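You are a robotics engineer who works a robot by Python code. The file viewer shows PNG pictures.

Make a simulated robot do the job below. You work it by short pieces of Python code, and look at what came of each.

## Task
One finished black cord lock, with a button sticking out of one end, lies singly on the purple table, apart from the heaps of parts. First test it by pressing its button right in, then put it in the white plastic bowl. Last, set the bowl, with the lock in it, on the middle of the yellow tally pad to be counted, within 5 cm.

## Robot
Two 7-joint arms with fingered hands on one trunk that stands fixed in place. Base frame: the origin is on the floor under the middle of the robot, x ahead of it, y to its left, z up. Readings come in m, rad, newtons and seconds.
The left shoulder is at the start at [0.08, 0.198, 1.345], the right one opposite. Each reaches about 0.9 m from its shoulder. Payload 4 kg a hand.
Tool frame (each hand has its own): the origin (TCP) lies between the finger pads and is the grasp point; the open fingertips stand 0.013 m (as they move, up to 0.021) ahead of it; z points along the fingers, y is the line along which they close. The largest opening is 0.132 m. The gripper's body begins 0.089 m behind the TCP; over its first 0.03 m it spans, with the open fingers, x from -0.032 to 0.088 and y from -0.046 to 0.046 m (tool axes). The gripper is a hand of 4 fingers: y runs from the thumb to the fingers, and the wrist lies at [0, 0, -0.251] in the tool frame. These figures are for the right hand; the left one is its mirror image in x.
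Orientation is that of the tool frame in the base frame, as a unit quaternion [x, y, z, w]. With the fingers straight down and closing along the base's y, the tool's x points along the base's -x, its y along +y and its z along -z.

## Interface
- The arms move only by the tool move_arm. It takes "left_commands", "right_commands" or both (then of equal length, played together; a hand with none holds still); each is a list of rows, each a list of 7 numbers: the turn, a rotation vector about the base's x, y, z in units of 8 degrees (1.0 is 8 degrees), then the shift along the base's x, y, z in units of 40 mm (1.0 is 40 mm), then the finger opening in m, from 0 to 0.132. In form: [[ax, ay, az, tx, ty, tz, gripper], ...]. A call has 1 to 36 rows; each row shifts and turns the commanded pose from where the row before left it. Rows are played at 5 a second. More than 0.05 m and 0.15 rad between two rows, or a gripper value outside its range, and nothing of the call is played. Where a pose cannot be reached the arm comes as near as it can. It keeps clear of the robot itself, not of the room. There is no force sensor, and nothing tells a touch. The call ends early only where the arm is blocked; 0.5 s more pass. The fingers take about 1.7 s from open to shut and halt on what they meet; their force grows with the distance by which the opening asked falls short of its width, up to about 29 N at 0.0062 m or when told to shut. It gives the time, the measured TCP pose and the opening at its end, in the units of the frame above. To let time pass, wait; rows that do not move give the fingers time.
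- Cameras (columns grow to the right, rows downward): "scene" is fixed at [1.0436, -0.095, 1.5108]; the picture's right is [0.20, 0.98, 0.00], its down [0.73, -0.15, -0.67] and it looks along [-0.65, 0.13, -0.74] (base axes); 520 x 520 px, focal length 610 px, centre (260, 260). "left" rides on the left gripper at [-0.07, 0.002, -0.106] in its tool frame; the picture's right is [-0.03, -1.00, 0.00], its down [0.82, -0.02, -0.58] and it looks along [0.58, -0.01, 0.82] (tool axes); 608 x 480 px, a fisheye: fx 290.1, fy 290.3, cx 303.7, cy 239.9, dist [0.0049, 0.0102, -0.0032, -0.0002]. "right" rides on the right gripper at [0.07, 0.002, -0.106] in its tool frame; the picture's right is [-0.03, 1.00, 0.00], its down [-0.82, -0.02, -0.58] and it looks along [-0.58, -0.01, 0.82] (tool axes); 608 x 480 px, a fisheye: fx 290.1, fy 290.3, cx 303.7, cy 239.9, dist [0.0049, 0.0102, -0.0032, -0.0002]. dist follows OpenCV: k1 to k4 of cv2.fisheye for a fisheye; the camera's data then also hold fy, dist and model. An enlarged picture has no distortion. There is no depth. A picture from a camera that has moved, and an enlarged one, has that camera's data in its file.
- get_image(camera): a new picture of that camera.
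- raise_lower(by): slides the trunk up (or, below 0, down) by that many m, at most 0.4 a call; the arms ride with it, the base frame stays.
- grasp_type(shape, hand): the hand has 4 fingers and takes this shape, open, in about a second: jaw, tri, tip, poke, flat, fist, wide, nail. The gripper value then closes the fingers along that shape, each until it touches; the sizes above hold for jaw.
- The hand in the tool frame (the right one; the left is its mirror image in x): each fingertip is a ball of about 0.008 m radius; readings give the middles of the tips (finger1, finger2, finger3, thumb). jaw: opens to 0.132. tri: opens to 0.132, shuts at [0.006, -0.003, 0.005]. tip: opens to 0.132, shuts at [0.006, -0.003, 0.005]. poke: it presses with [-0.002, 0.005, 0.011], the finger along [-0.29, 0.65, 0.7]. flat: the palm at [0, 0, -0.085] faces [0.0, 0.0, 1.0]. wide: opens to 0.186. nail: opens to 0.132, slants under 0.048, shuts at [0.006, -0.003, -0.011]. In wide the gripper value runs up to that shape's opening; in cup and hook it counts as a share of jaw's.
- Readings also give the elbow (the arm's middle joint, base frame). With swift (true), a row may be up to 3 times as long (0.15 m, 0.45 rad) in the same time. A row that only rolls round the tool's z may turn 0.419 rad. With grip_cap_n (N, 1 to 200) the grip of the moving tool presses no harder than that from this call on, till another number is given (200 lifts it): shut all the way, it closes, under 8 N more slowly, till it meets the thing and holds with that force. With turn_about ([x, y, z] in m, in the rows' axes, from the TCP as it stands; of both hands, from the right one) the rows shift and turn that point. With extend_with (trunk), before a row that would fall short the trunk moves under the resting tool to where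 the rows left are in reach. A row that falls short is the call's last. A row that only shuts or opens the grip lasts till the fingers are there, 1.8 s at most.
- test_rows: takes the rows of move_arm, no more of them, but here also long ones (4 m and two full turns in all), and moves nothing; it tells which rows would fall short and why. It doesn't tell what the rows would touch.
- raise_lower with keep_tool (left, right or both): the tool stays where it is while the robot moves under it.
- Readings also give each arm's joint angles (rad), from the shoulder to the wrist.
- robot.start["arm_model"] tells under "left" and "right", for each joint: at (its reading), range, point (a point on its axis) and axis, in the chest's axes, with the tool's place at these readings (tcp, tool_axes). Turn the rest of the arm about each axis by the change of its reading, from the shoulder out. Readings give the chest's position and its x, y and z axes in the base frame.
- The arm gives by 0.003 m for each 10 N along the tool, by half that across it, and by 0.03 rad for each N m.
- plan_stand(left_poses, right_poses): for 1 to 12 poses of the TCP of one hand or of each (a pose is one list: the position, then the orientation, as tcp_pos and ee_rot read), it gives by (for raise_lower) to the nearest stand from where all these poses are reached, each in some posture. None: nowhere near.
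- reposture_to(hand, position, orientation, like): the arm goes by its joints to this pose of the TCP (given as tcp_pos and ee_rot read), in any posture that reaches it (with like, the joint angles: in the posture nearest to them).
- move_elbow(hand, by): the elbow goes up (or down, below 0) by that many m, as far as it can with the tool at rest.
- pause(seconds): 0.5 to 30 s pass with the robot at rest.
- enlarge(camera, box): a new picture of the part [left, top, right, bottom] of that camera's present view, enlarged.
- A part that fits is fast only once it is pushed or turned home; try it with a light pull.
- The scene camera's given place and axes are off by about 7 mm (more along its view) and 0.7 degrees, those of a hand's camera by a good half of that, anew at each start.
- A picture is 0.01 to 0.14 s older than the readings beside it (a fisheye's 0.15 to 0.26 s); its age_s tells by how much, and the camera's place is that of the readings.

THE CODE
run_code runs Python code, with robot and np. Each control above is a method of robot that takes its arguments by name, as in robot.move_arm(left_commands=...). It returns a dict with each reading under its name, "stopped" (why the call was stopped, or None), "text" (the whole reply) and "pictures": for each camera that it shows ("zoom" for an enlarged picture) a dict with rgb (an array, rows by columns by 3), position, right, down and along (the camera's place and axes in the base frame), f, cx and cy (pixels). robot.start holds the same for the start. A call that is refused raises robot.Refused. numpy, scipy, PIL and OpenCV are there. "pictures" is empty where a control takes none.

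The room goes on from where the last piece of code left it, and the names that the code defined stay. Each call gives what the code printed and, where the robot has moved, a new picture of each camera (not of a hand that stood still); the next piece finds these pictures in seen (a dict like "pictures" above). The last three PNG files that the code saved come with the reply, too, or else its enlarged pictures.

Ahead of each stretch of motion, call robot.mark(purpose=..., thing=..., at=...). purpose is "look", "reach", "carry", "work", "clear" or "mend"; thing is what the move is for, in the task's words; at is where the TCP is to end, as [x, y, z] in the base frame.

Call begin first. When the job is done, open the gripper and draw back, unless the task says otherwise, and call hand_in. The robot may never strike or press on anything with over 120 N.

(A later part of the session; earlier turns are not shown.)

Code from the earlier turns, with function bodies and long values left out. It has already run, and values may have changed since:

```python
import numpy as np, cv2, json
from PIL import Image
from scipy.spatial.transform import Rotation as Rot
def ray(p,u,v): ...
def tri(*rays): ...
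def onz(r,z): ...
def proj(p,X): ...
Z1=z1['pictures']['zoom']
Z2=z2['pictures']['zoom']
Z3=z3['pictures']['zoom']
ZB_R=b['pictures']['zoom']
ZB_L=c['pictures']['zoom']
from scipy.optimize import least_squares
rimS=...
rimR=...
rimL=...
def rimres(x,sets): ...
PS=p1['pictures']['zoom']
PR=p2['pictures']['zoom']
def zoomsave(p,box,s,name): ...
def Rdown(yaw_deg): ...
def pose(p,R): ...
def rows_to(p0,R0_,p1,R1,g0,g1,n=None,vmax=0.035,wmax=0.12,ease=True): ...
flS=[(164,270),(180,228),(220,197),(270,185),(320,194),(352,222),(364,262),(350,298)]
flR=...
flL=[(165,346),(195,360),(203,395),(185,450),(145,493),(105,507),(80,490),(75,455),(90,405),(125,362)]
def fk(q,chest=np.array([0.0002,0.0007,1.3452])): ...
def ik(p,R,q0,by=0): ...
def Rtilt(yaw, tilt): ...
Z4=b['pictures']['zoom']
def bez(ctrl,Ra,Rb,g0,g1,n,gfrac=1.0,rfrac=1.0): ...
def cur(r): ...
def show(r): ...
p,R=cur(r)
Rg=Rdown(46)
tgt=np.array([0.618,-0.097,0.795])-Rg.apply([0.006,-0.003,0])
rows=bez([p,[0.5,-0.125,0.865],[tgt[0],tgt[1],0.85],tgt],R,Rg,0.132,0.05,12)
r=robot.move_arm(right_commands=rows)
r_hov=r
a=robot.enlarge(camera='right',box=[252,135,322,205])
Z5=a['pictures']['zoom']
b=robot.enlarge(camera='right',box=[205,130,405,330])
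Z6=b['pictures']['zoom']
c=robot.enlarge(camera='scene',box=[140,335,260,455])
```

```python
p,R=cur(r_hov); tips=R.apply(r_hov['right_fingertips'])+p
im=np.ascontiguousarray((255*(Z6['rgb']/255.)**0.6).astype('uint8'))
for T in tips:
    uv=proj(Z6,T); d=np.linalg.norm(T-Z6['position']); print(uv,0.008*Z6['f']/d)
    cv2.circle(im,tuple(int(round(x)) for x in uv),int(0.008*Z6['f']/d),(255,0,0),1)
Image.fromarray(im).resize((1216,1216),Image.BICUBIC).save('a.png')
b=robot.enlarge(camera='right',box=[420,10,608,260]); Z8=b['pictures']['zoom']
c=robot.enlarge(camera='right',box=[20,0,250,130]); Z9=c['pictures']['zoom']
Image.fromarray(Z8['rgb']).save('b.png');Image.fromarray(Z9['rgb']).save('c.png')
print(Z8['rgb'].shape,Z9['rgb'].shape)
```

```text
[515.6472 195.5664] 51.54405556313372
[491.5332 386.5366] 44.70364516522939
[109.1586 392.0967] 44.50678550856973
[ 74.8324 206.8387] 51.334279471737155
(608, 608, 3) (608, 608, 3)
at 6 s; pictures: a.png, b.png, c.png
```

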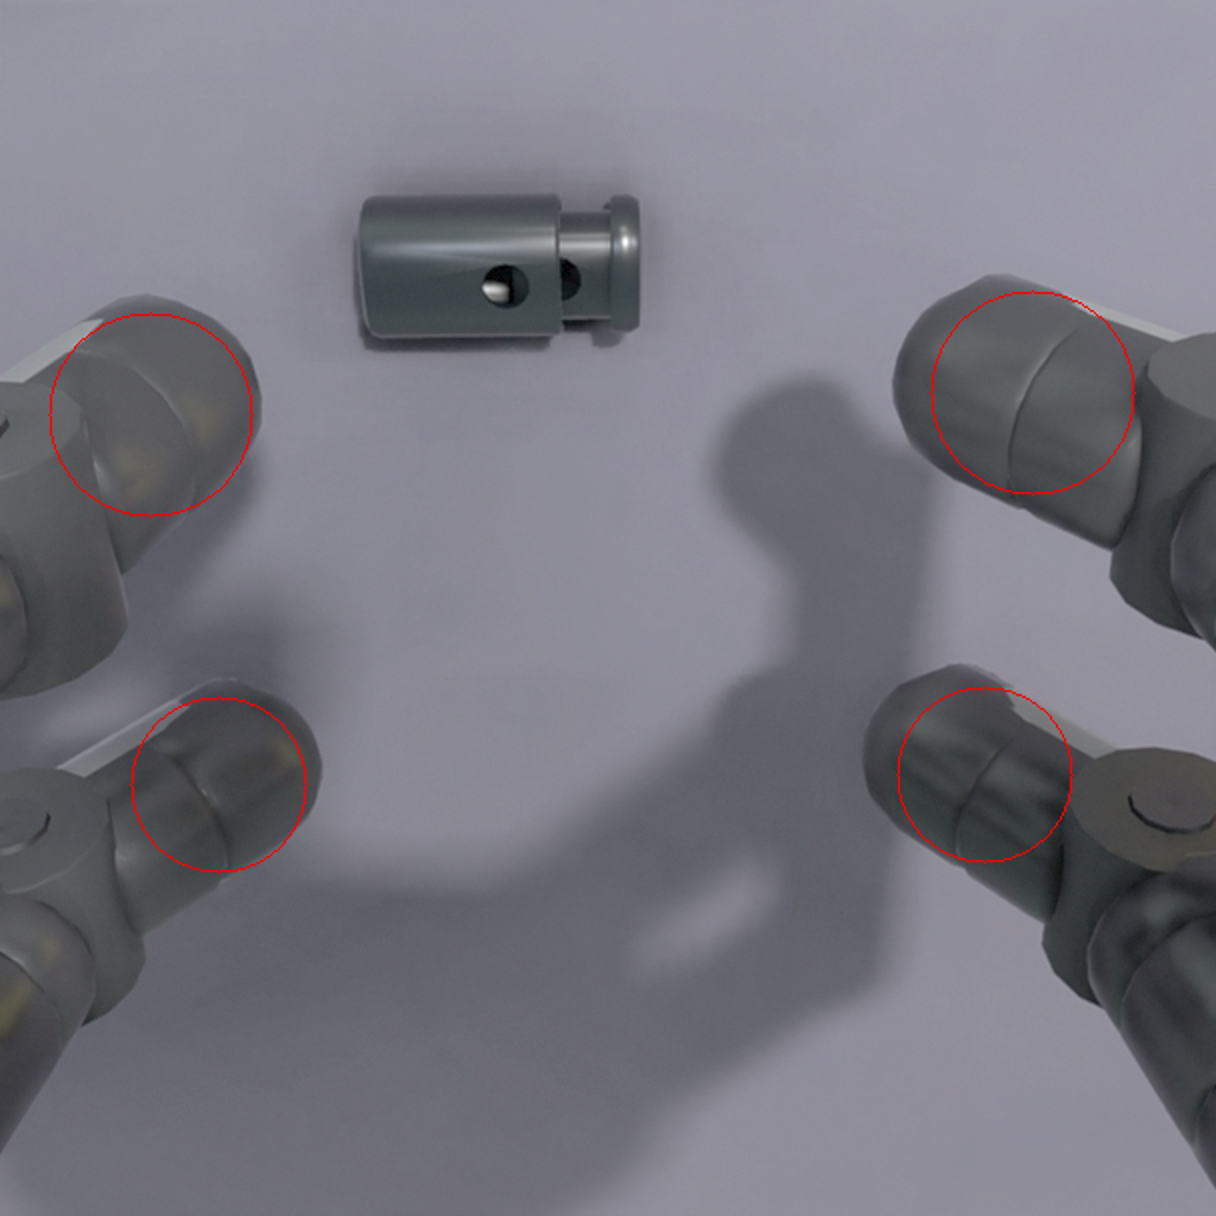

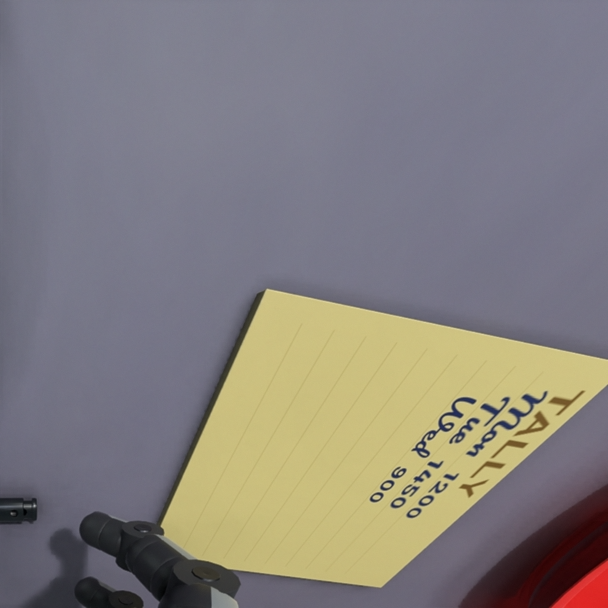

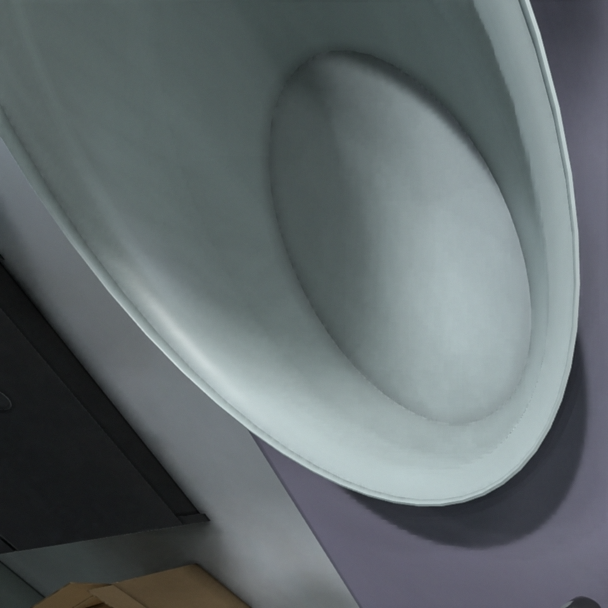

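```python
def corr(p,e):
    # e: 3 shift + 3 rot in the camera's own axes
    M=np.array([p['right'],p['down'],p['along']],float).T
    U,_,Vt=np.linalg.svd(M); M=U@Vt
    q=dict(p); q['position']=np.array(p['position'])+M@e[:3]
    M2=M@Rot.from_rotvec(e[3:]).as_matrix()
    q['right'],q['down'],q['along']=M2.T
    return q
obs=[('hole','s',Z1,(261,222.5)),('hole','r',Z2,(302,327)),('hole','r',Z4,(300,333)),('hole','r',Z5,(310.5,330)),('hole','l',ZB_L,(354,19)),
 ('A','s',PS,(28,340)),('A','r',PR,(112,246)),('A','r',Z4,(452,582)),('A','r',Z2,(435,583)),
 ('B','s',PS,(197,161)),('B','r',PR,(411,105)),('B','r',Z8,(267,289)),
 ('D','r',PR,(309,449)),('D','r',Z8,(382,587)),('C','s',PS,(493,381))]
rimH=[(0,136),(60,228),(130,315),(200,390),(260,438),(340,485),(400,503),(450,505),(500,486),(545,436),(572,360),(579,270),(574,190),(555,90),(530,0)]
rims=[('s',Z3,rimS),('r',ZB_R,rimR),('l',ZB_L,rimL),('r',Z9,rimH)]
names=['hole','A','B','C','D']
X0=dict(hole=[.616,-.097,.748],A=[.703,-.058,.743],B=[.626,.045,.743],C=[.765,.16,.743],D=[.85,.047,.743])
tipobs=np.array([(1005,386),(960,761),(224,775),(149,406)])/2
def unpack(x):
    E={'r':x[0:6],'l':x[6:12],'s':x[12:18]}
    X={n:x[18+3*i:21+3*i] for i,n in enumerate(names)}
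    return E,X,x[33:37],x[37]
def res(x):
    E,X,b,inw=unpack(x); r=[]
    for n,c,p,uv in obs:
        q=corr(p,E[c]); o,d=ray(q,*uv); v=X[n]-o; L=np.linalg.norm(v)
        sig=np.hypot(0.0005,0.0015*L) if c!='s' else 0.0006
        r+=list(np.cross(v,d)/sig)
    for c,p,pts in rims:
        q=corr(p,E[c])
        r+=list(np.array(rimres(b,[(q,pts)]))/0.002)
    q=corr(Z6,E['r']); pp,RR=cur(r_hov)
    for T,uv in zip(r_hov['right_fingertips'],tipobs):
        T=np.array(T); T[1]-=np.sign(T[1])*inw
        r+=list((proj(q,RR.apply(T)+pp)-uv)/4)
    r.append(inw/0.001)
    for n in 'BCD': r.append((X[n][2]-X['A'][2])/0.0003)
    r+=list((X['A']+X['C']-X['B']-X['D'])[:2]/0.0005)
    for c,(sp,sr) in {'r':(.0025,.004),'l':(.0025,.004),'s':(.005,.008)}.items():
        r+=list(E[c][:3]/sp)+list(E[c][3:]/sr)
    return np.array(r)
x0=np.r_[np.zeros(18),np.concatenate([X0[n] for n in names]),[.486,-.074,.775,.064],0]
sol=least_squares(res,x0,x_scale=0.001)
E,X,bowl,inw=unpack(sol.x); print(E,X,bowl,inw,np.sum(sol.fun**2),len(sol.fun))
cov=np.linalg.inv(sol.jac.T@sol.jac); print(np.sqrt(np.diag(cov)))
print(sol.fun[:45].reshape(-1,3))
```

```text
{'r': array([ 0.0008,  0.0014, -0.0031,  0.0039,  0.0012,  0.0007]), 'l': array([ 0.0022,  0.0008,  0.0032, -0.0021, -0.0016,  0.0035]), 's': array([-0.0028,  0.001 , -0.0011,  0.0018, -0.0047,  0.0102])} {'hole': array([ 0.6124, -0.0964,  0.7522]), 'A': array([ 0.6993, -0.0599,  0.7468]), 'B': array([0.6227, 0.0432, 0.7468]), 'C': array([0.7653, 0.1495, 0.7468]), 'D': array([0.8421, 0.0462, 0.7468])} [ 0.4829 -0.0734  0.7785  0.0635] 0.0002710493147516108 22.231148767513695 136
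[0.0004 0.0004 0.0014 0.0016 0.0019 0.0026 0.0016 0.0018 0.0016 0.0035
 0.0036 0.0034 0.0039 0.0039 0.0036 0.0044 0.0043 0.004  0.0007 0.0007
 0.0014 0.001  0.0008 0.0016 0.0009 0.0009 0.0016 0.0016 0.0013 0.0016
 0.0017 0.0012 0.0016 0.0008 0.0007 0.0013 0.0003 0.0004]
[[-0.3801  0.0673  0.2166]
 [-0.7693  0.0417 -0.7185]
 [ 0.6972 -0.0954  1.0145]
 [-0.3117  0.3565 -0.1898]
 [ 0.6422 -0.4535  0.6806]
 [-0.1277 -0.1098  0.0522]
 [-0.3671  0.707  -0.2272]
 [ 0.6235  0.086   1.1878]
 [-0.2217 -0.07   -0.2807]
 [ 0.1709 -0.0023 -0.0947]
 [ 0.1634 -0.188   0.0478]
 [-0.5825 -0.1007 -0.2293]
 [-0.2187 -0.363  -0.5583]
 [ 0.0624 -0.2347 -0.0345]
 [ 0.3187  0.3263 -0.0107]]
at 6 s; pictures: none, as the robot has not moved
```

```python
def C(p,c): return corr(p,E[c])
for p,uv in ((Z4,(448,553)),(Z2,(430,563)),(PR,(110,238))):
    o,d=ray(C(p,'r'),*uv); t=np.linalg.lstsq(d[:2,None],(X['A']-o)[:2],rcond=None)[0][0]; print('A bottom',o+t*d)
o,d=ray(C(Z8,'r'),258,294); t=np.linalg.lstsq(d[:2,None],(X['B']-o)[:2],rcond=None)[0][0]; print('B bottom',o+t*d)
sil=[('r',Z5,[(135,202),(370,201),(140,401),(370,400)]),('s',Z1,[(210,146),(322,212),(150,249),(265,315)]),('r',Z2,[(273,248),(336,297),(236,302),(292,344)]),('r',Z4,[(265,230),(338,283),(218,303),(290,349)])]
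def lres(x):
    off,zc,yaw,a,b=x; u=np.array([np.cos(yaw),np.sin(yaw),0]); n=np.array([-u[1],u[0],0]); c=X['hole']+n*off; c[2]=zc
    r=[]
    for cam,p,pts in sil:
        for uv in pts:
            o,d=ray(C(p,cam),*uv); m=np.cross(u,d); m/=np.linalg.norm(m)
            r.append((abs(m@(o-c))-np.hypot(a*(m@n),b*m[2]))*(2 if p is Z5 else 1))
    r.append(zc+b-X['hole'][2]); r.append(off*0.5)
    return np.array(r)*1000
s=least_squares(lres,[0,.745,.8,.008,.006],x_scale=0.001); print(s.x,np.degrees(s.x[2]),s.fun)
off,zc,yaw,a_,b_=s.x; u=np.array([np.cos(yaw),np.sin(yaw),0]); n=np.array([-u[1],u[0],0])
for uv in [(103,290),(388,300),(457,300),(501,300)]:
    P_=onz(ray(C(Z5,'r'),*uv),zc+0.004); print(uv,P_,(P_-X['hole'])@u)
flH=[(345,50),(300,68),(270,140),(280,230),(320,320),(390,398),(460,424),(515,395),(532,330),(520,240),(470,135),(410,75)]
s2=least_squares(rimres,[.5,-.06,.74,.04],args=([(C(Z3,'s'),flS),(C(ZB_R,'r'),flR),(C(ZB_L,'l'),flL),(C(Z9,'r'),flH)],)); print('floor',s2.x,np.std(s2.fun))
```

```text
A bottom [ 0.699  -0.0583  0.7413]
A bottom [ 0.6995 -0.0604  0.7408]
A bottom [ 0.6994 -0.0603  0.7416]
B bottom [0.6232 0.0429 0.7411]
[-0.0003  0.7461  0.7824  0.007   0.0062] 44.82771557948082 [ 0.0615 -0.1201 -0.1067  0.06    0.0788  0.2676  0.1347 -0.3381 -0.6454
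 -0.5891  0.5903  0.4812  0.8785  0.2269 -0.4365 -0.3775  0.0606 -0.1447]
(103, 290) [ 0.6003 -0.1052  0.7501] -0.014758809945921356
(388, 300) [ 0.6151 -0.0919  0.7501] 0.005093264520624441
(457, 300) [ 0.6185 -0.0885  0.7501] 0.009916387386183492
(501, 300) [ 0.6207 -0.0864  0.7501] 0.0129919938147091
floor [ 0.4831 -0.0733  0.743   0.0385] 0.0005133365167047297
at 6 s; pictures: none, as the robot has not moved
```

```python
Lc=np.array([0.6119,-0.0973,0.7463])
Rg=Rdown(45.0)
tgt=Lc-Rg.apply([0.018,0.0004,0]); tgt[2]=0.758
p,R=cur(r)
rows=bez([p,[tgt[0],tgt[1],0.78],tgt],R,Rg,0.05,0.040,5)
robot.mark(purpose='reach',thing='black cord lock',at=[float(tgt[0]),float(tgt[1]),0.754])
r=robot.move_arm(right_commands=rows); show(r); print(tgt)
r_near=r
a=robot.enlarge(camera='right',box=[240,130,360,250]); Z10=a['pictures']['zoom']
c=robot.enlarge(camera='scene',box=[160,360,250,450]); Z11=c['pictures']['zoom']
```

```text
stopped None
time_s 7.7
right_tcp_pos [0.6244, -0.1102, 0.7566]
right_ee_rot [0.38, 0.925, 0.0, -0.001]
right_width 0.0384
right_fingertips [[0.0182, 0.0279, 0.0068], [-0.0182, 0.0284, 0.0055], [-0.0181, -0.0276, 0.0066], [0.0183, -0.0277, 0.0067]]
right_joint angles [-0.161, 0.531, 0.414, 0.763, 2.416, 2.114, 1.787]
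left_tcp_pos [0.3685, 0.1218, 0.8295]
chest position [0.0026, 0.0002, 1.2172]
tips base [[ 0.6311 -0.0776  0.7498]
 [ 0.6573 -0.1028  0.751 ]
 [ 0.6179 -0.1425  0.75  ]
 [ 0.5919 -0.117   0.75  ]]
[[-0.7112  0.703  -0.0018]
 [ 0.703   0.7112  0.0008]
 [ 0.0018 -0.0008 -1.    ]]
[ 0.6243 -0.1103  0.758 ]
at 8 s; pictures: scene, right, 037_zoom.png, 038_zoom.png
```

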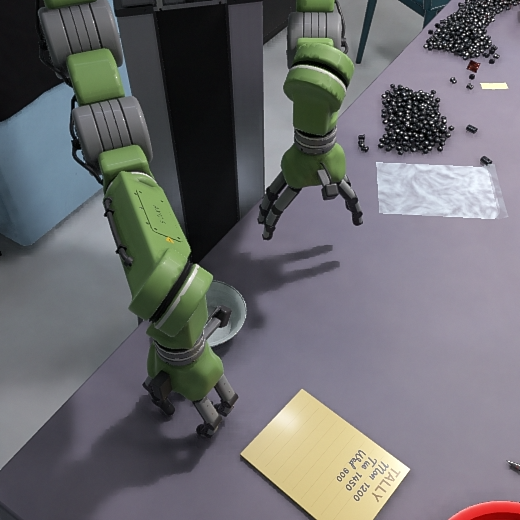

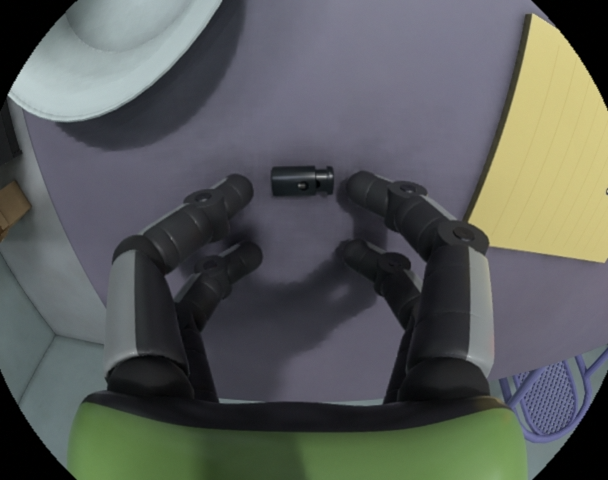

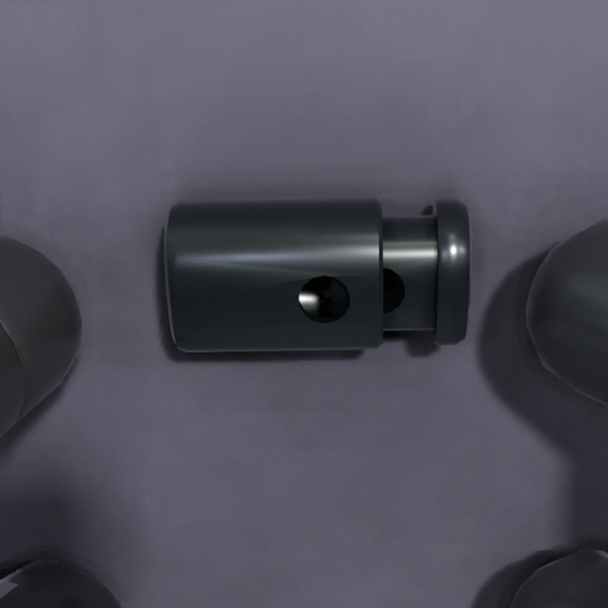

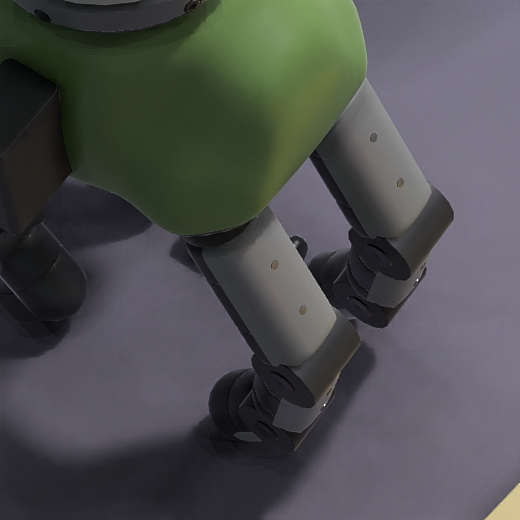

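```python
obs.append(('hole','r',Z10,(324,299)))
sol=least_squares(res,sol.x,x_scale=0.001)
E,X,bowl,inw=unpack(sol.x); print(E['r'],X,bowl,inw,np.sum(sol.fun**2))
sil.append(('r',Z10,[(190,201),(365,199),(195,351),(365,349)]))
s=least_squares(lres,[0,.745,.8,.008,.006],x_scale=0.001); print(s.x,np.degrees(s.x[2]),s.fun)
off,zc,yaw,a_,b_=s.x; u=np.array([np.cos(yaw),np.sin(yaw),0]); n=np.array([-u[1],u[0],0])
Lc=X['hole']+n*off-0.0009*u; Lc[2]=zc
p,R=cur(r); print('lock in tool',R.inv().apply(Lc-p), R.inv().apply(u))
q=C(Z10,'r')
for T in r['right_fingertips']: print(proj(q,R.apply(T)+p))
print(proj(q,Lc))
a=robot.enlarge(camera='right',box=[205,120,405,320]); Z12=a['pictures']['zoom']
q=C(Z12,'r')
im=np.ascontiguousarray((255*(Z12['rgb']/255.)**0.6).astype('uint8'))
for T in R.apply(r['right_fingertips'])+p:
    uv=proj(q,T); d=np.linalg.norm(T-q['position'])
    cv2.circle(im,tuple(int(round(x)) for x in uv),int(0.008*q['f']/d),(255,0,0),1)
Image.fromarray(im).resize((1216,1216),Image.BICUBIC).save('a.png')
print(a.keys())
```

```text
[ 0.0008  0.0015 -0.003   0.0046  0.001   0.0002] {'hole': array([ 0.6118, -0.0964,  0.752 ]), 'A': array([ 0.699 , -0.0599,  0.7467]), 'B': array([0.6225, 0.0432, 0.7467]), 'C': array([0.7651, 0.1494, 0.7467]), 'D': array([0.8417, 0.0462, 0.7467])} [ 0.4827 -0.0734  0.7785  0.0636] 0.00027517448367079416 26.413203556976335
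[-0.0005  0.746   0.7817  0.007   0.0061] 44.78527354240916 [-0.3626 -0.5057  0.3677  0.4958  0.1438  0.3367  0.0962 -0.3809 -0.6372
 -0.5545  0.6146  0.4821  0.9101  0.2846 -0.4011 -0.3663  0.7262  0.6353
 -0.9404 -0.8753  0.0636 -0.2506]
lock in tool [0.0181 0.0001 0.0106] [-0.0096  1.     -0.0008]
[629.1303 293.3916]
[601.5899 622.6985]
[ 67.6624 626.8562]
[ 12.3295 308.5923]
[319.8791 284.2929]
dict_keys(['stopped', 'text', '2.75 times; it has an f, cx and cy of its own', 'pictures'])
at 8 s; pictures: a.png
```

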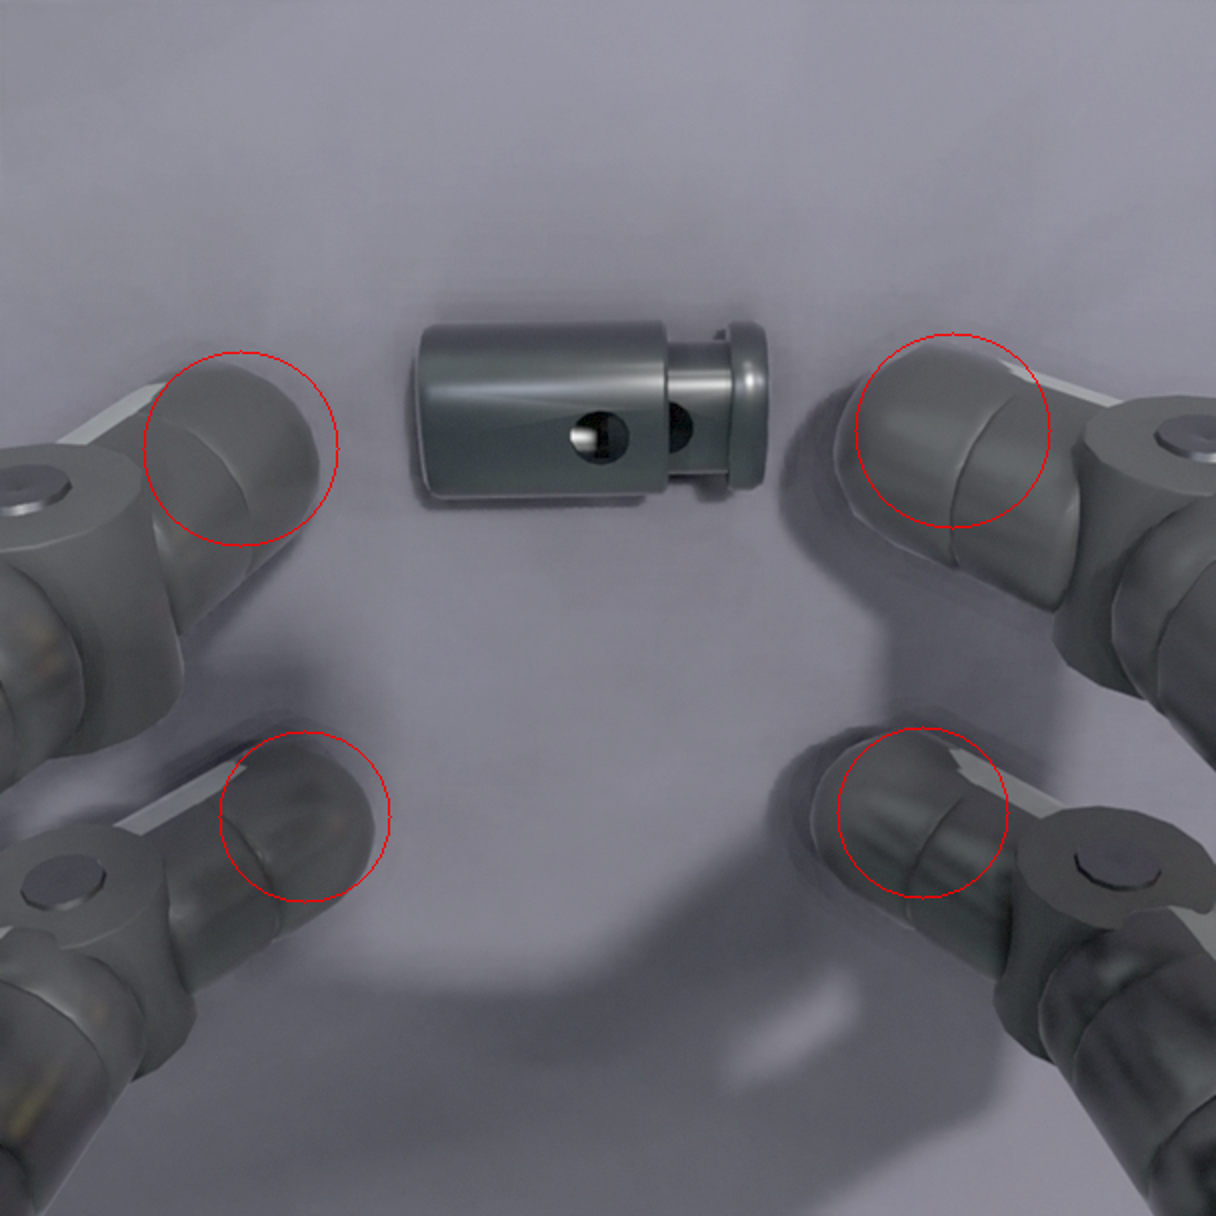

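```python
robot.mark(purpose='work',thing="the cord lock's button",at=[0.6244,-0.1102,0.7536])
rows=[[0,0,0,0,0,-0.0018/0.04,0.040],[0,0,0,0,0,-0.0012/0.04,0.036]]+[[0,0,0,0,0,0,g] for g in (0.032,0.028,0.024,0.020,0.016,0.016)]
r=robot.move_arm(right_commands=rows,grip_cap_n=20); show(r)
a=robot.enlarge(camera='right',box=[240,130,360,250]); Z13=a['pictures']['zoom']
c=robot.enlarge(camera='scene',box=[160,360,250,450])
```

```text
stopped None
time_s 9.5
right_tcp_pos [0.6242, -0.1103, 0.7531]
right_ee_rot [0.38, 0.925, -0.001, 0.0]
right_width 0.021
right_fingertips [[0.0181, 0.0162, 0.0023], [-0.0176, 0.0052, -0.0008], [-0.0177, -0.0046, -0.0006], [0.0172, -0.0169, 0.0035]]
right_joint angles [-0.159, 0.529, 0.408, 0.764, 2.421, 2.105, 1.791]
left_tcp_pos [0.3686, 0.1218, 0.8294]
chest position [0.0026, 0.0002, 1.2172]
tips base [[ 0.6227 -0.0861  0.7508]
 [ 0.6404 -0.119   0.7539]
 [ 0.6336 -0.126   0.7537]
 [ 0.6001 -0.1102  0.7496]]
[[-0.7112  0.703  -0.0008]
 [ 0.703   0.7112 -0.0018]
 [-0.0008 -0.0018 -1.    ]]
at 10 s; pictures: scene, right, 042_zoom.png, 043_zoom.png
```

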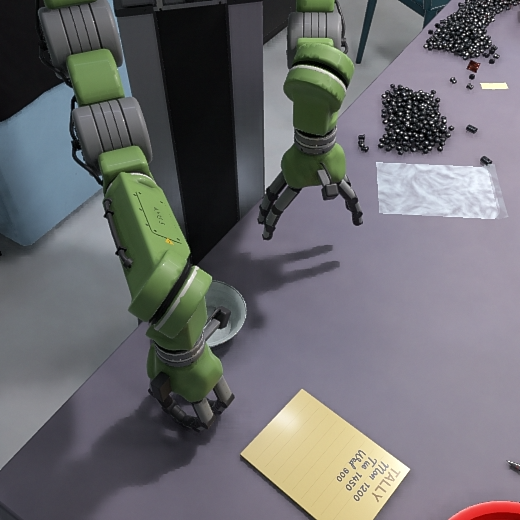

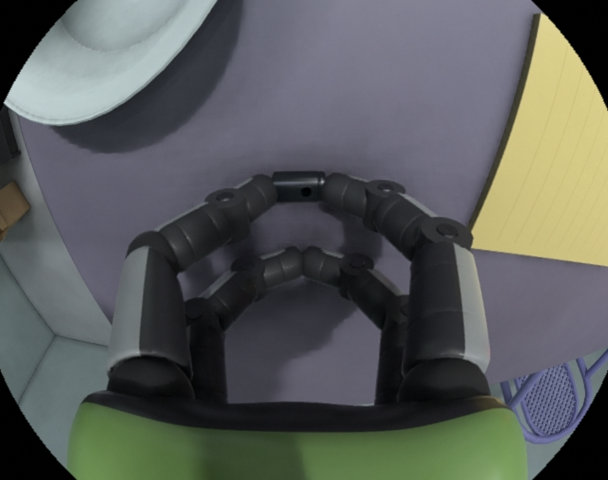

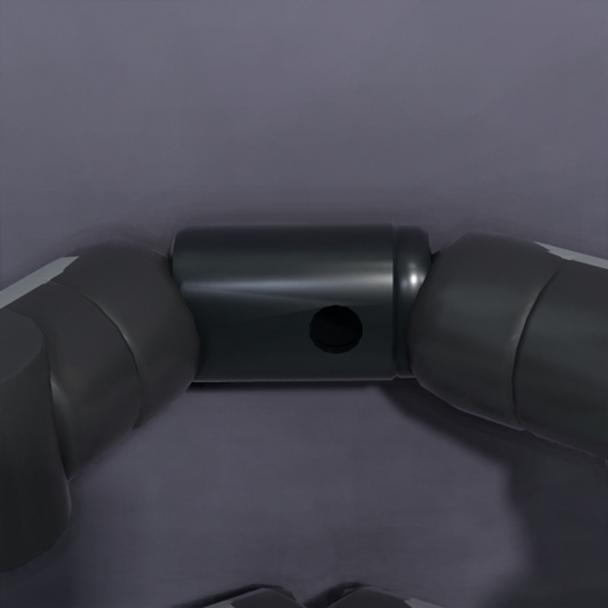

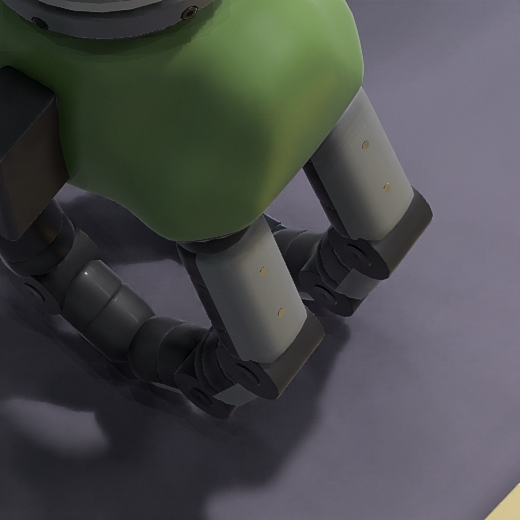

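```python
a=robot.enlarge(camera='right',box=[280,160,335,215])
r_sq=r; p,R=cur(r); q=C(seen['right'],'r')
def ontool(q,uv,xt,p,R):
    o,d=ray(q,*uv); o=R.inv().apply(o-p); d=R.inv().apply(d); return o+d*(xt-o[0])/d[0]
for uv in [(385,188),(447,231),(224,197),(149,240)]: print(uv,ontool(q,uv,0.028,p,R))
for uv in [(358,261),(245,265)]: print(uv,ontool(q,uv,-0.008,p,R))
p2,R2=cur(r_near);q2=C(r_near['pictures']['right'],'r')
for uv in [(409,188),(463,234),(203,197)]: print(uv,ontool(q2,uv,0.028,p2,R2))
print(ontool(C(Z13,'r'),(300,303),0.018,p,R))
```

```text
(385, 188) [ 0.028   0.0287 -0.0161]
(447, 231) [ 0.028   0.0409 -0.0448]
(224, 197) [ 0.028  -0.0285 -0.0204]
(149, 240) [ 0.028  -0.0463 -0.0459]
(358, 261) [-0.008   0.022  -0.0129]
(245, 265) [-0.008  -0.0271 -0.0141]
Traceback (most recent call last):
  File "code17", line 8, in <module>
    p2,R2=cur(r_near);q2=C(r_near['pictures']['right'],'r')
                           ~~~~~~~~~~~~~~~~~~^^^^^^^^^
KeyError: 'right'
at 10 s; pictures: 045_zoom.png
```

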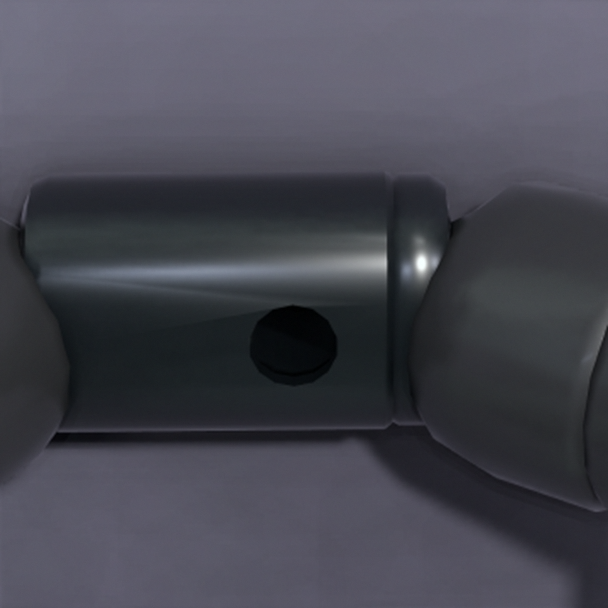

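```python
p2,R2=cur(r_near);q2=C(Z12,'r')
for xt in (0.026,0.028):
  for uv in [(1197,437),(1085,440),(1150,487),(20,487),(142,487),(60,535)]: print(xt,uv,ontool(q2,np.array(uv)/2,xt,p2,R2))
for uv in [(1118,866),(1018,858),(1120,808),(1130,925),(62,880),(165,875)]: print(uv,ontool(q2,np.array(uv)/2,-0.009,p2,R2))
print('lock',ontool(C(Z13,'r'),(300,303),0.018,p,R))
def clear(tz,op):
    out=[]
    for yj,zj,rad in [(op/2+0.021,-0.013,0.010),(op/2+0.0085,0.005,0.0088)]:
        m=9
        for th in np.linspace(0,np.pi,19):
            y=yj+rad*np.sin(th); z=tz-(zj+rad*np.cos(th)); x=0.027 if zj<0 else 0.021
            if z<0.780: m=min(m,0.0385+0.634*(z-0.743)-np.hypot(x,y))
        out.append(round(m,4))
    return out
for tz in (0.757,0.759,0.761,0.764): print(tz,clear(tz,0.022),clear(tz,0.033))
```

```text
0.026 (1197, 437) [ 0.026   0.0395 -0.0122]
0.026 (1085, 440) [ 0.026   0.0323 -0.0122]
0.026 (1150, 487) [ 0.026   0.0345 -0.0192]
0.026 (20, 487) [ 0.026  -0.0365 -0.0152]
0.026 (142, 487) [ 0.026  -0.0285 -0.0157]
0.026 (60, 535) [ 0.026 -0.032 -0.022]
0.028 (1197, 437) [ 0.028   0.0378 -0.0165]
0.028 (1085, 440) [ 0.028   0.0309 -0.0165]
0.028 (1150, 487) [ 0.028   0.0331 -0.0232]
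0.028 (20, 487) [ 0.028  -0.0348 -0.0194]
0.028 (142, 487) [ 0.028  -0.0272 -0.0198]
0.028 (60, 535) [ 0.028  -0.0305 -0.0258]
(1118, 866) [-0.009   0.0396 -0.0136]
(1018, 858) [-0.009   0.0322 -0.0123]
(1120, 808) [-0.009   0.0416 -0.0063]
(1130, 925) [-0.009   0.0387 -0.0203]
(62, 880) [-0.009  -0.0424 -0.0126]
(165, 875) [-0.009  -0.0343 -0.0123]
lock [ 0.018  -0.003   0.0077]
0.757 [np.float64(0.0036), np.float64(0.007)] [np.float64(-0.0011), np.float64(0.0026)]
0.759 [np.float64(0.0048), np.float64(0.0083)] [np.float64(0.0002), np.float64(0.0038)]
0.761 [np.float64(0.0061), np.float64(0.0095)] [np.float64(0.0015), np.float64(0.0051)]
0.764 [np.float64(0.008), np.float64(0.0114)] [np.float64(0.0034), np.float64(0.007)]
at 10 s; pictures: none, as the robot has not moved
```

```python
p,R=cur(r)
tgt=np.array([0.4827,-0.0734,0.7605])
rows=bez([p,[p[0],p[1],0.845],[tgt[0],tgt[1],0.845],tgt],R,R,0.016,0.016,14)
print(robot.test_rows(right_commands=rows)['text'])
robot.mark(purpose='carry',thing='black cord lock',at=[float(x) for x in tgt])
r=robot.move_arm(right_commands=rows); show(r)
a=robot.enlarge(camera='right',box=[170,70,440,340])
c=robot.enlarge(camera='scene',box=[150,260,260,370])
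```

```text
every row is in reach
right fingertips at the last pose, as now bent (base frame): [[0.48, -0.05, 0.758], [0.499, -0.082, 0.762], [0.491, -0.09, 0.761], [0.457, -0.073, 0.757]]
stopped None
time_s 12.7
right_tcp_pos [0.4818, -0.0738, 0.7614]
right_ee_rot [0.38, 0.925, -0.001, 0.0]
right_width 0.021
right_fingertips [[0.0173, 0.0158, 0.0043], [-0.0176, 0.0052, -0.0008], [-0.0177, -0.0046, -0.0006], [0.0172, -0.0169, 0.0035]]
right_joint angles [-0.3, -0.091, 0.785, 1.222, 2.171, 2.478, 1.682]
left_tcp_pos [0.3685, 0.1219, 0.8295]
chest position [0.0008, 0.0002, 1.2179]
tips base [[ 0.4806 -0.0504  0.7571]
 [ 0.498  -0.0825  0.7622]
 [ 0.4912 -0.0895  0.762 ]
 [ 0.4577 -0.0737  0.7579]]
[[-0.7112  0.703  -0.0008]
 [ 0.703   0.7112 -0.0018]
 [-0.0008 -0.0018 -1.    ]]
at 13 s; pictures: scene, right, 048_zoom.png, 049_zoom.png
```

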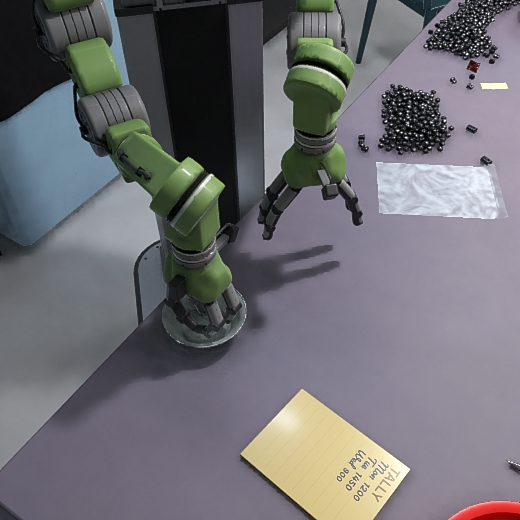

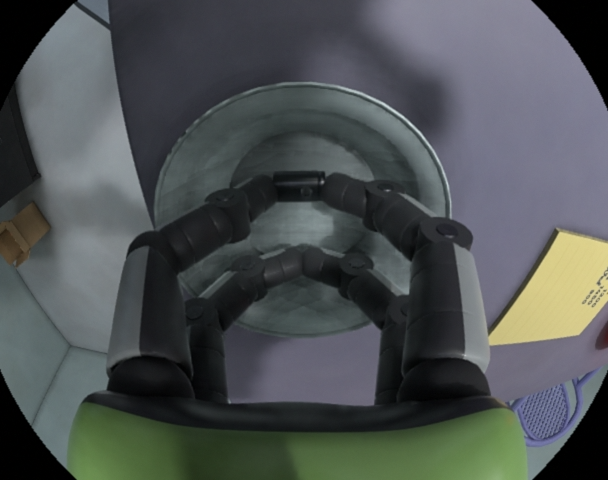

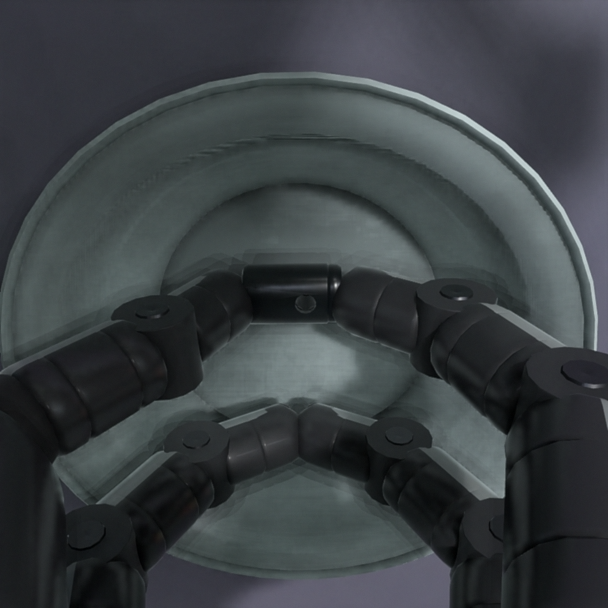

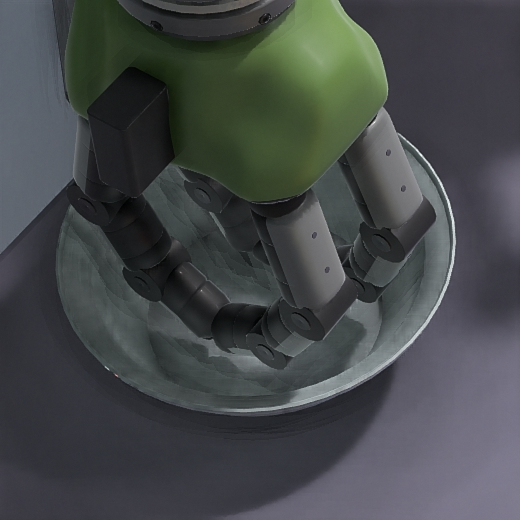

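```python
robot.mark(purpose='clear',thing='black cord lock',at=[0.482,-0.074,0.803])
rows=[[0,0,0,0,0,-0.0015/0.04,0.021],[0,0,0,0,0,0,0.026],[0,0,0,0,0,0,0.030],[0,0,0,0,0,0,0.034],[0,0,0,0,0,0,0.034]]
r=robot.move_arm(right_commands=rows); print(r['right_width'],r['right_fingertips'])
if r['right_width']>0.030:
    rows=[[0,0,0,0,0,dz/0.04,0.034] for dz in (0.006,0.012,0.015,0.010)]
    r=robot.move_arm(right_commands=rows)
show(r)
a=robot.enlarge(camera='right',box=[170,40,440,310]); Z14=a['pictures']['zoom']
c=robot.enlarge(camera='scene',box=[150,260,260,370]); Z15=c['pictures']['zoom']
```

```text
0.0326 [[0.0179, 0.0232, 0.0053], [-0.0178, 0.0207, 0.0042], [-0.0181, -0.0208, 0.0049], [0.0181, -0.0251, 0.005]]
stopped None
time_s 16.3
right_tcp_pos [0.4822, -0.0755, 0.8039]
right_ee_rot [0.38, 0.925, 0.0, 0.0]
right_width 0.0347
right_fingertips [[0.018, 0.0241, 0.0063], [-0.0184, 0.0251, 0.0058], [-0.0176, -0.0264, 0.0055], [0.0181, -0.0251, 0.005]]
right_joint angles [-0.297, -0.134, 0.969, 1.152, 2.049, 2.632, 1.555]
left_tcp_pos [0.3686, 0.1219, 0.8294]
chest position [0.0009, 0.0002, 1.2179]
tips base [[ 0.4863 -0.0457  0.7976]
 [ 0.5129 -0.0706  0.7981]
 [ 0.4762 -0.1066  0.7984]
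 [ 0.4517 -0.0806  0.7989]]
[[-0.7112  0.703   0.    ]
 [ 0.703   0.7112  0.    ]
 [ 0.      0.     -1.    ]]
at 16 s; pictures: scene, right, 053_zoom.png, 054_zoom.png
```

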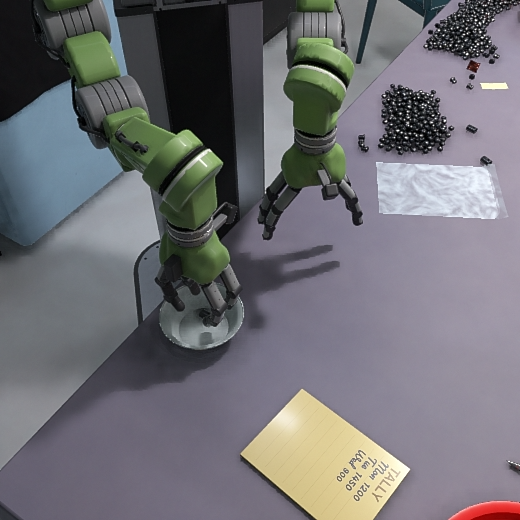

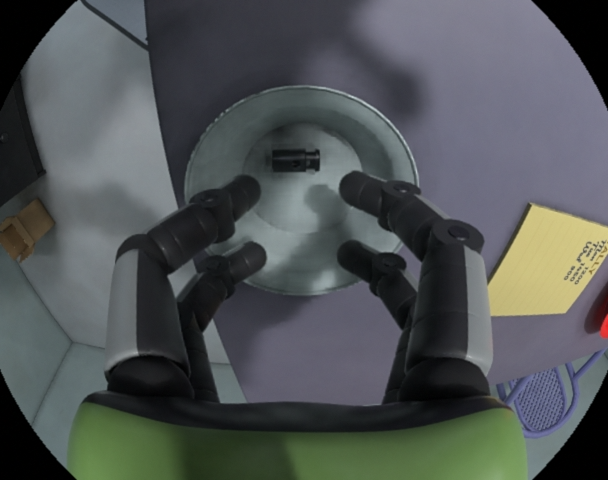

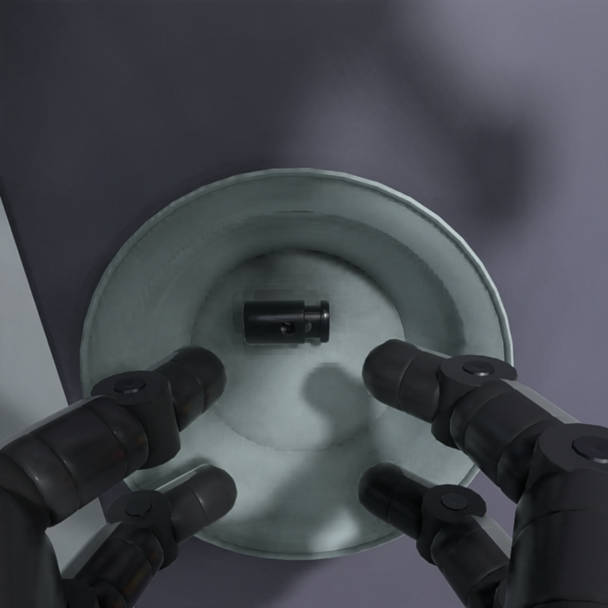

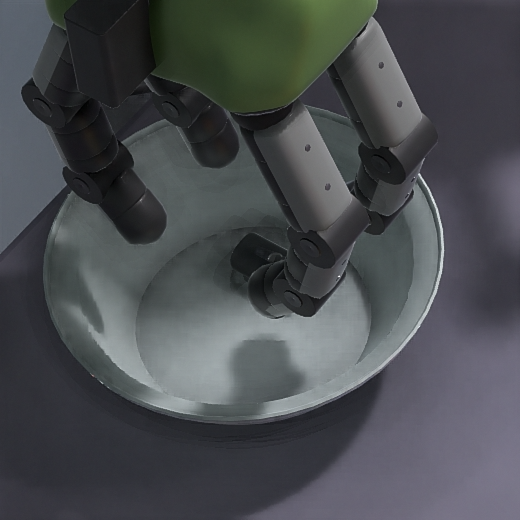

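```python
rim14=[(80,360),(92,298),(130,238),(200,187),(290,168),(380,181),(450,224),(495,286),(512,350),(300,560),(230,553),(370,550)]
rim15=[(44,255),(55,210),(120,141),(428,192),(444,255),(428,320),(380,375),(310,409),(235,421),(160,411),(95,377),(55,320)]
for sets in ([(C(Z14,'r'),rim14)],[(C(Z15,'s'),rim15)],[(C(Z14,'r'),rim14),(C(Z15,'s'),rim15)]):
    s=least_squares(lambda x:rimres([x[0],x[1],0.7785,x[2]],sets),[.48,-.07,.064]); print(s.x,np.std(s.fun))
s4=least_squares(rimres,[.48,-.07,.778,.064],args=(sets,)); print(s4.x)
Bc=np.array([s.x[0],s.x[1],0]); Pc=(X['A']+X['B']+X['C']+X['D'])/4; print('pad centre',Pc)
q0=np.array(r['right_joint angles'])
for yaw in (20,30,45):
    uu=np.array([np.cos(np.radians(yaw)),np.sin(np.radians(yaw)),0])
    for nm,P_ in (('rim',Bc+[0,0,0.769]-0.055*uu),('pad',Pc*[1,1,0]+[0,0,0.776]-0.055*uu),('up',Pc*[1,1,0]+[0,0,0.85]-0.11*uu)):
        q,e=ik(P_,Rtilt(yaw,33),q0,-0.127); print(yaw,nm,P_,q,round(e,4))
```

```text
[ 0.4863 -0.0791  0.0649] 0.00036165685754367845
[ 0.4847 -0.0773  0.0636] 0.000620611033307048
[ 0.4854 -0.0781  0.0639] 0.0011516304689408933
[ 0.4858 -0.0776  0.7806  0.0637]
pad centre [0.7321 0.0447 0.7467]
20 rim [ 0.4337 -0.0969  0.769 ] [-0.2311 -0.6411  0.6176  1.9235  2.7386  1.5845  2.5575] 0.0
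20 pad [0.6804 0.0259 0.776 ] [-0.3564  0.3238  0.4618  0.9692  2.7406  1.3952  2.7526] 0.0
20 up [0.6287 0.0071 0.85  ] [-0.3572  0.1075  0.6596  1.2696  2.5932  1.7602  2.605 ] 0.0
30 rim [ 0.4378 -0.1056  0.769 ] [-0.0947 -0.5394  0.4993  1.9735  2.8623  1.6849  2.2257] 0.0
30 pad [0.6845 0.0172 0.776 ] [-0.2907  0.4012  0.3048  1.0703  2.8623  1.4414  2.4846] 0.0
30 up [ 0.6368 -0.0103  0.85  ] [-0.2627  0.1188  0.6721  1.2333  2.7369  1.7657  2.3599] 0.0
45 rim [ 0.4465 -0.1169  0.769 ] [ 0.0419 -0.0404 -0.211   2.2978  2.8623  2.0181  1.7544] 0.0888
45 pad [0.6932 0.0058 0.776 ] [-0.2465  0.7026 -0.2111  1.3425  2.8623  1.627   2.1393] 0.2895
45 up [ 0.6543 -0.033   0.85  ] [-0.139   0.3834  0.2843  1.3772  2.8623  1.9066  1.9629] 0.0
at 16 s; pictures: none, as the robot has not moved
```

```python
Bc=np.array([0.4856,-0.0782,0]); yaw=20; uu=np.array([np.cos(np.radians(yaw)),np.sin(np.radians(yaw)),0])
Rb=Rtilt(yaw,33); G=Bc+[0,0,0.770]-0.0535*uu; zt=Rb.as_matrix()[:,2]
p,R=cur(r)
rows=bez([p,p+[0,0,0.018]-0.035*uu,G-0.07*zt,G-0.035*zt,G],R,Rb,0.034,0.026,14,gfrac=0.14,rfrac=0.7)
def play(p,R,rows):
    out=[]
    for w in rows:
        R=Rot.from_rotvec(np.array(w[:3])*np.radians(8))*R; p=p+np.array(w[3:6])*0.04; out.append((p,R,w[6]))
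    return out
prof=np.array([[0.0385+(0.0625-0.0385)*t,0.743+(0.779-0.743)*t] for t in np.linspace(0,1,30)]+[[0.064,0.779]])
for P_,R_,g in play(p,R,rows):
    T=R_.apply([[sx*0.018,sy*(g/2+0.008),0.005] for sx in(1,-1) for sy in (1,-1)])+P_
    rr=np.hypot(*(T[:,:2]-Bc[:2]).T)
    cl=[np.min(np.hypot(prof[:,0]-a,prof[:,1]-b))-0.0088 for a,b in zip(rr,T[:,2])]
    print(P_,round(g,4),np.array(cl),round(T[:,2].min()-0.0088,4))
print(robot.test_rows(right_commands=rows)['text'])
```

```text
[ 0.4768 -0.0775  0.8067] 0.0299 [0.0312 0.0242 0.0391 0.0298] 0.792
[ 0.4691 -0.0805  0.81  ] 0.026 [0.035  0.0217 0.0491 0.0279] 0.7944
[ 0.4596 -0.0842  0.8134] 0.026 [0.0367 0.0191 0.0558 0.0238] 0.7965
[ 0.4493 -0.0884  0.8161] 0.026 [0.0367 0.0188 0.0518 0.0208] 0.7978
[ 0.4391 -0.0927  0.8174] 0.026 [0.0355 0.0201 0.0454 0.02  ] 0.7978
[ 0.4303 -0.0965  0.817 ] 0.026 [0.0339 0.022  0.0399 0.0204] 0.796
[ 0.4238 -0.0994  0.8144] 0.026 [0.0316 0.0224 0.0349 0.0206] 0.7922
[ 0.4203 -0.1012  0.8099] 0.026 [0.0283 0.0205 0.0299 0.0191] 0.7865
[ 0.4197 -0.1018  0.8036] 0.026 [0.0239 0.0162 0.0243 0.0158] 0.7793
[ 0.4214 -0.1014  0.7962] 0.026 [0.0181 0.0123 0.0181 0.0122] 0.7717
[ 0.4248 -0.1003  0.7884] 0.026 [0.0133 0.0099 0.0134 0.0098] 0.7639
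[ 0.4288 -0.0989  0.781 ] 0.026 [0.0117 0.0104 0.0117 0.0104] 0.7566
[ 0.4325 -0.0975  0.7747] 0.026 [0.0112 0.0115 0.0112 0.0115] 0.7503
[ 0.4353 -0.0965  0.77  ] 0.026 [0.0108 0.0117 0.0108 0.0117] 0.7456
every row is in reach
right fingertips at the last pose, as now bent (base frame): [[0.452, -0.07, 0.777], [0.463, -0.104, 0.778], [0.423, -0.118, 0.75], [0.412, -0.084, 0.751]]
at 16 s; pictures: scene
```

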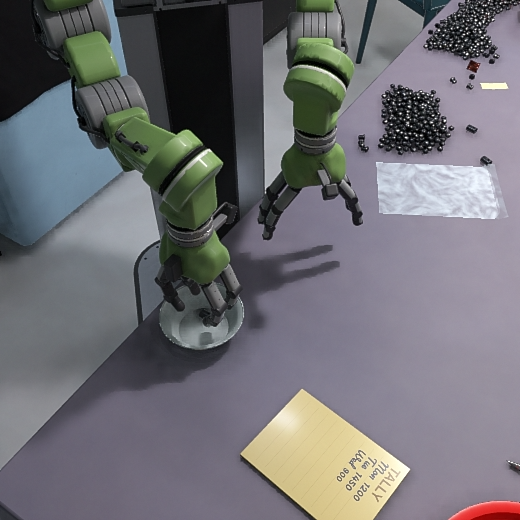

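```python
robot.mark(purpose='reach',thing='white plastic bowl',at=[float(x) for x in G])
r=robot.move_arm(right_commands=rows); show(r)
a=robot.enlarge(camera='right',box=[190,60,480,350]); Z16=a['pictures']['zoom']
c=robot.enlarge(camera='scene',box=[135,240,265,370]); Z17=c['pictures']['zoom']
```

```text
stopped None
time_s 19.3
right_tcp_pos [0.4348, -0.0954, 0.77]
right_ee_rot [0.55, 0.786, 0.232, 0.162]
right_width 0.0257
right_fingertips [[0.0178, 0.0213, 0.0053], [-0.0185, 0.0206, 0.0053], [-0.0179, -0.0211, 0.0052], [0.0177, -0.021, 0.0035]]
right_joint angles [-0.241, -0.506, 0.4, 2.063, 2.7, 1.66, 2.541]
left_tcp_pos [0.3684, 0.1217, 0.8295]
chest position [0.0002, 0.0005, 1.2173]
tips base [[ 0.4482 -0.0716  0.7771]
 [ 0.4601 -0.1059  0.7767]
 [ 0.4269 -0.1173  0.7542]
 [ 0.4139 -0.0842  0.7557]]
[[-0.3428  0.7891  0.5097]
 [ 0.9394  0.2876  0.1864]
 [ 0.0005  0.5427 -0.8399]]
at 19 s; pictures: scene, right, 059_zoom.png, 060_zoom.png
```

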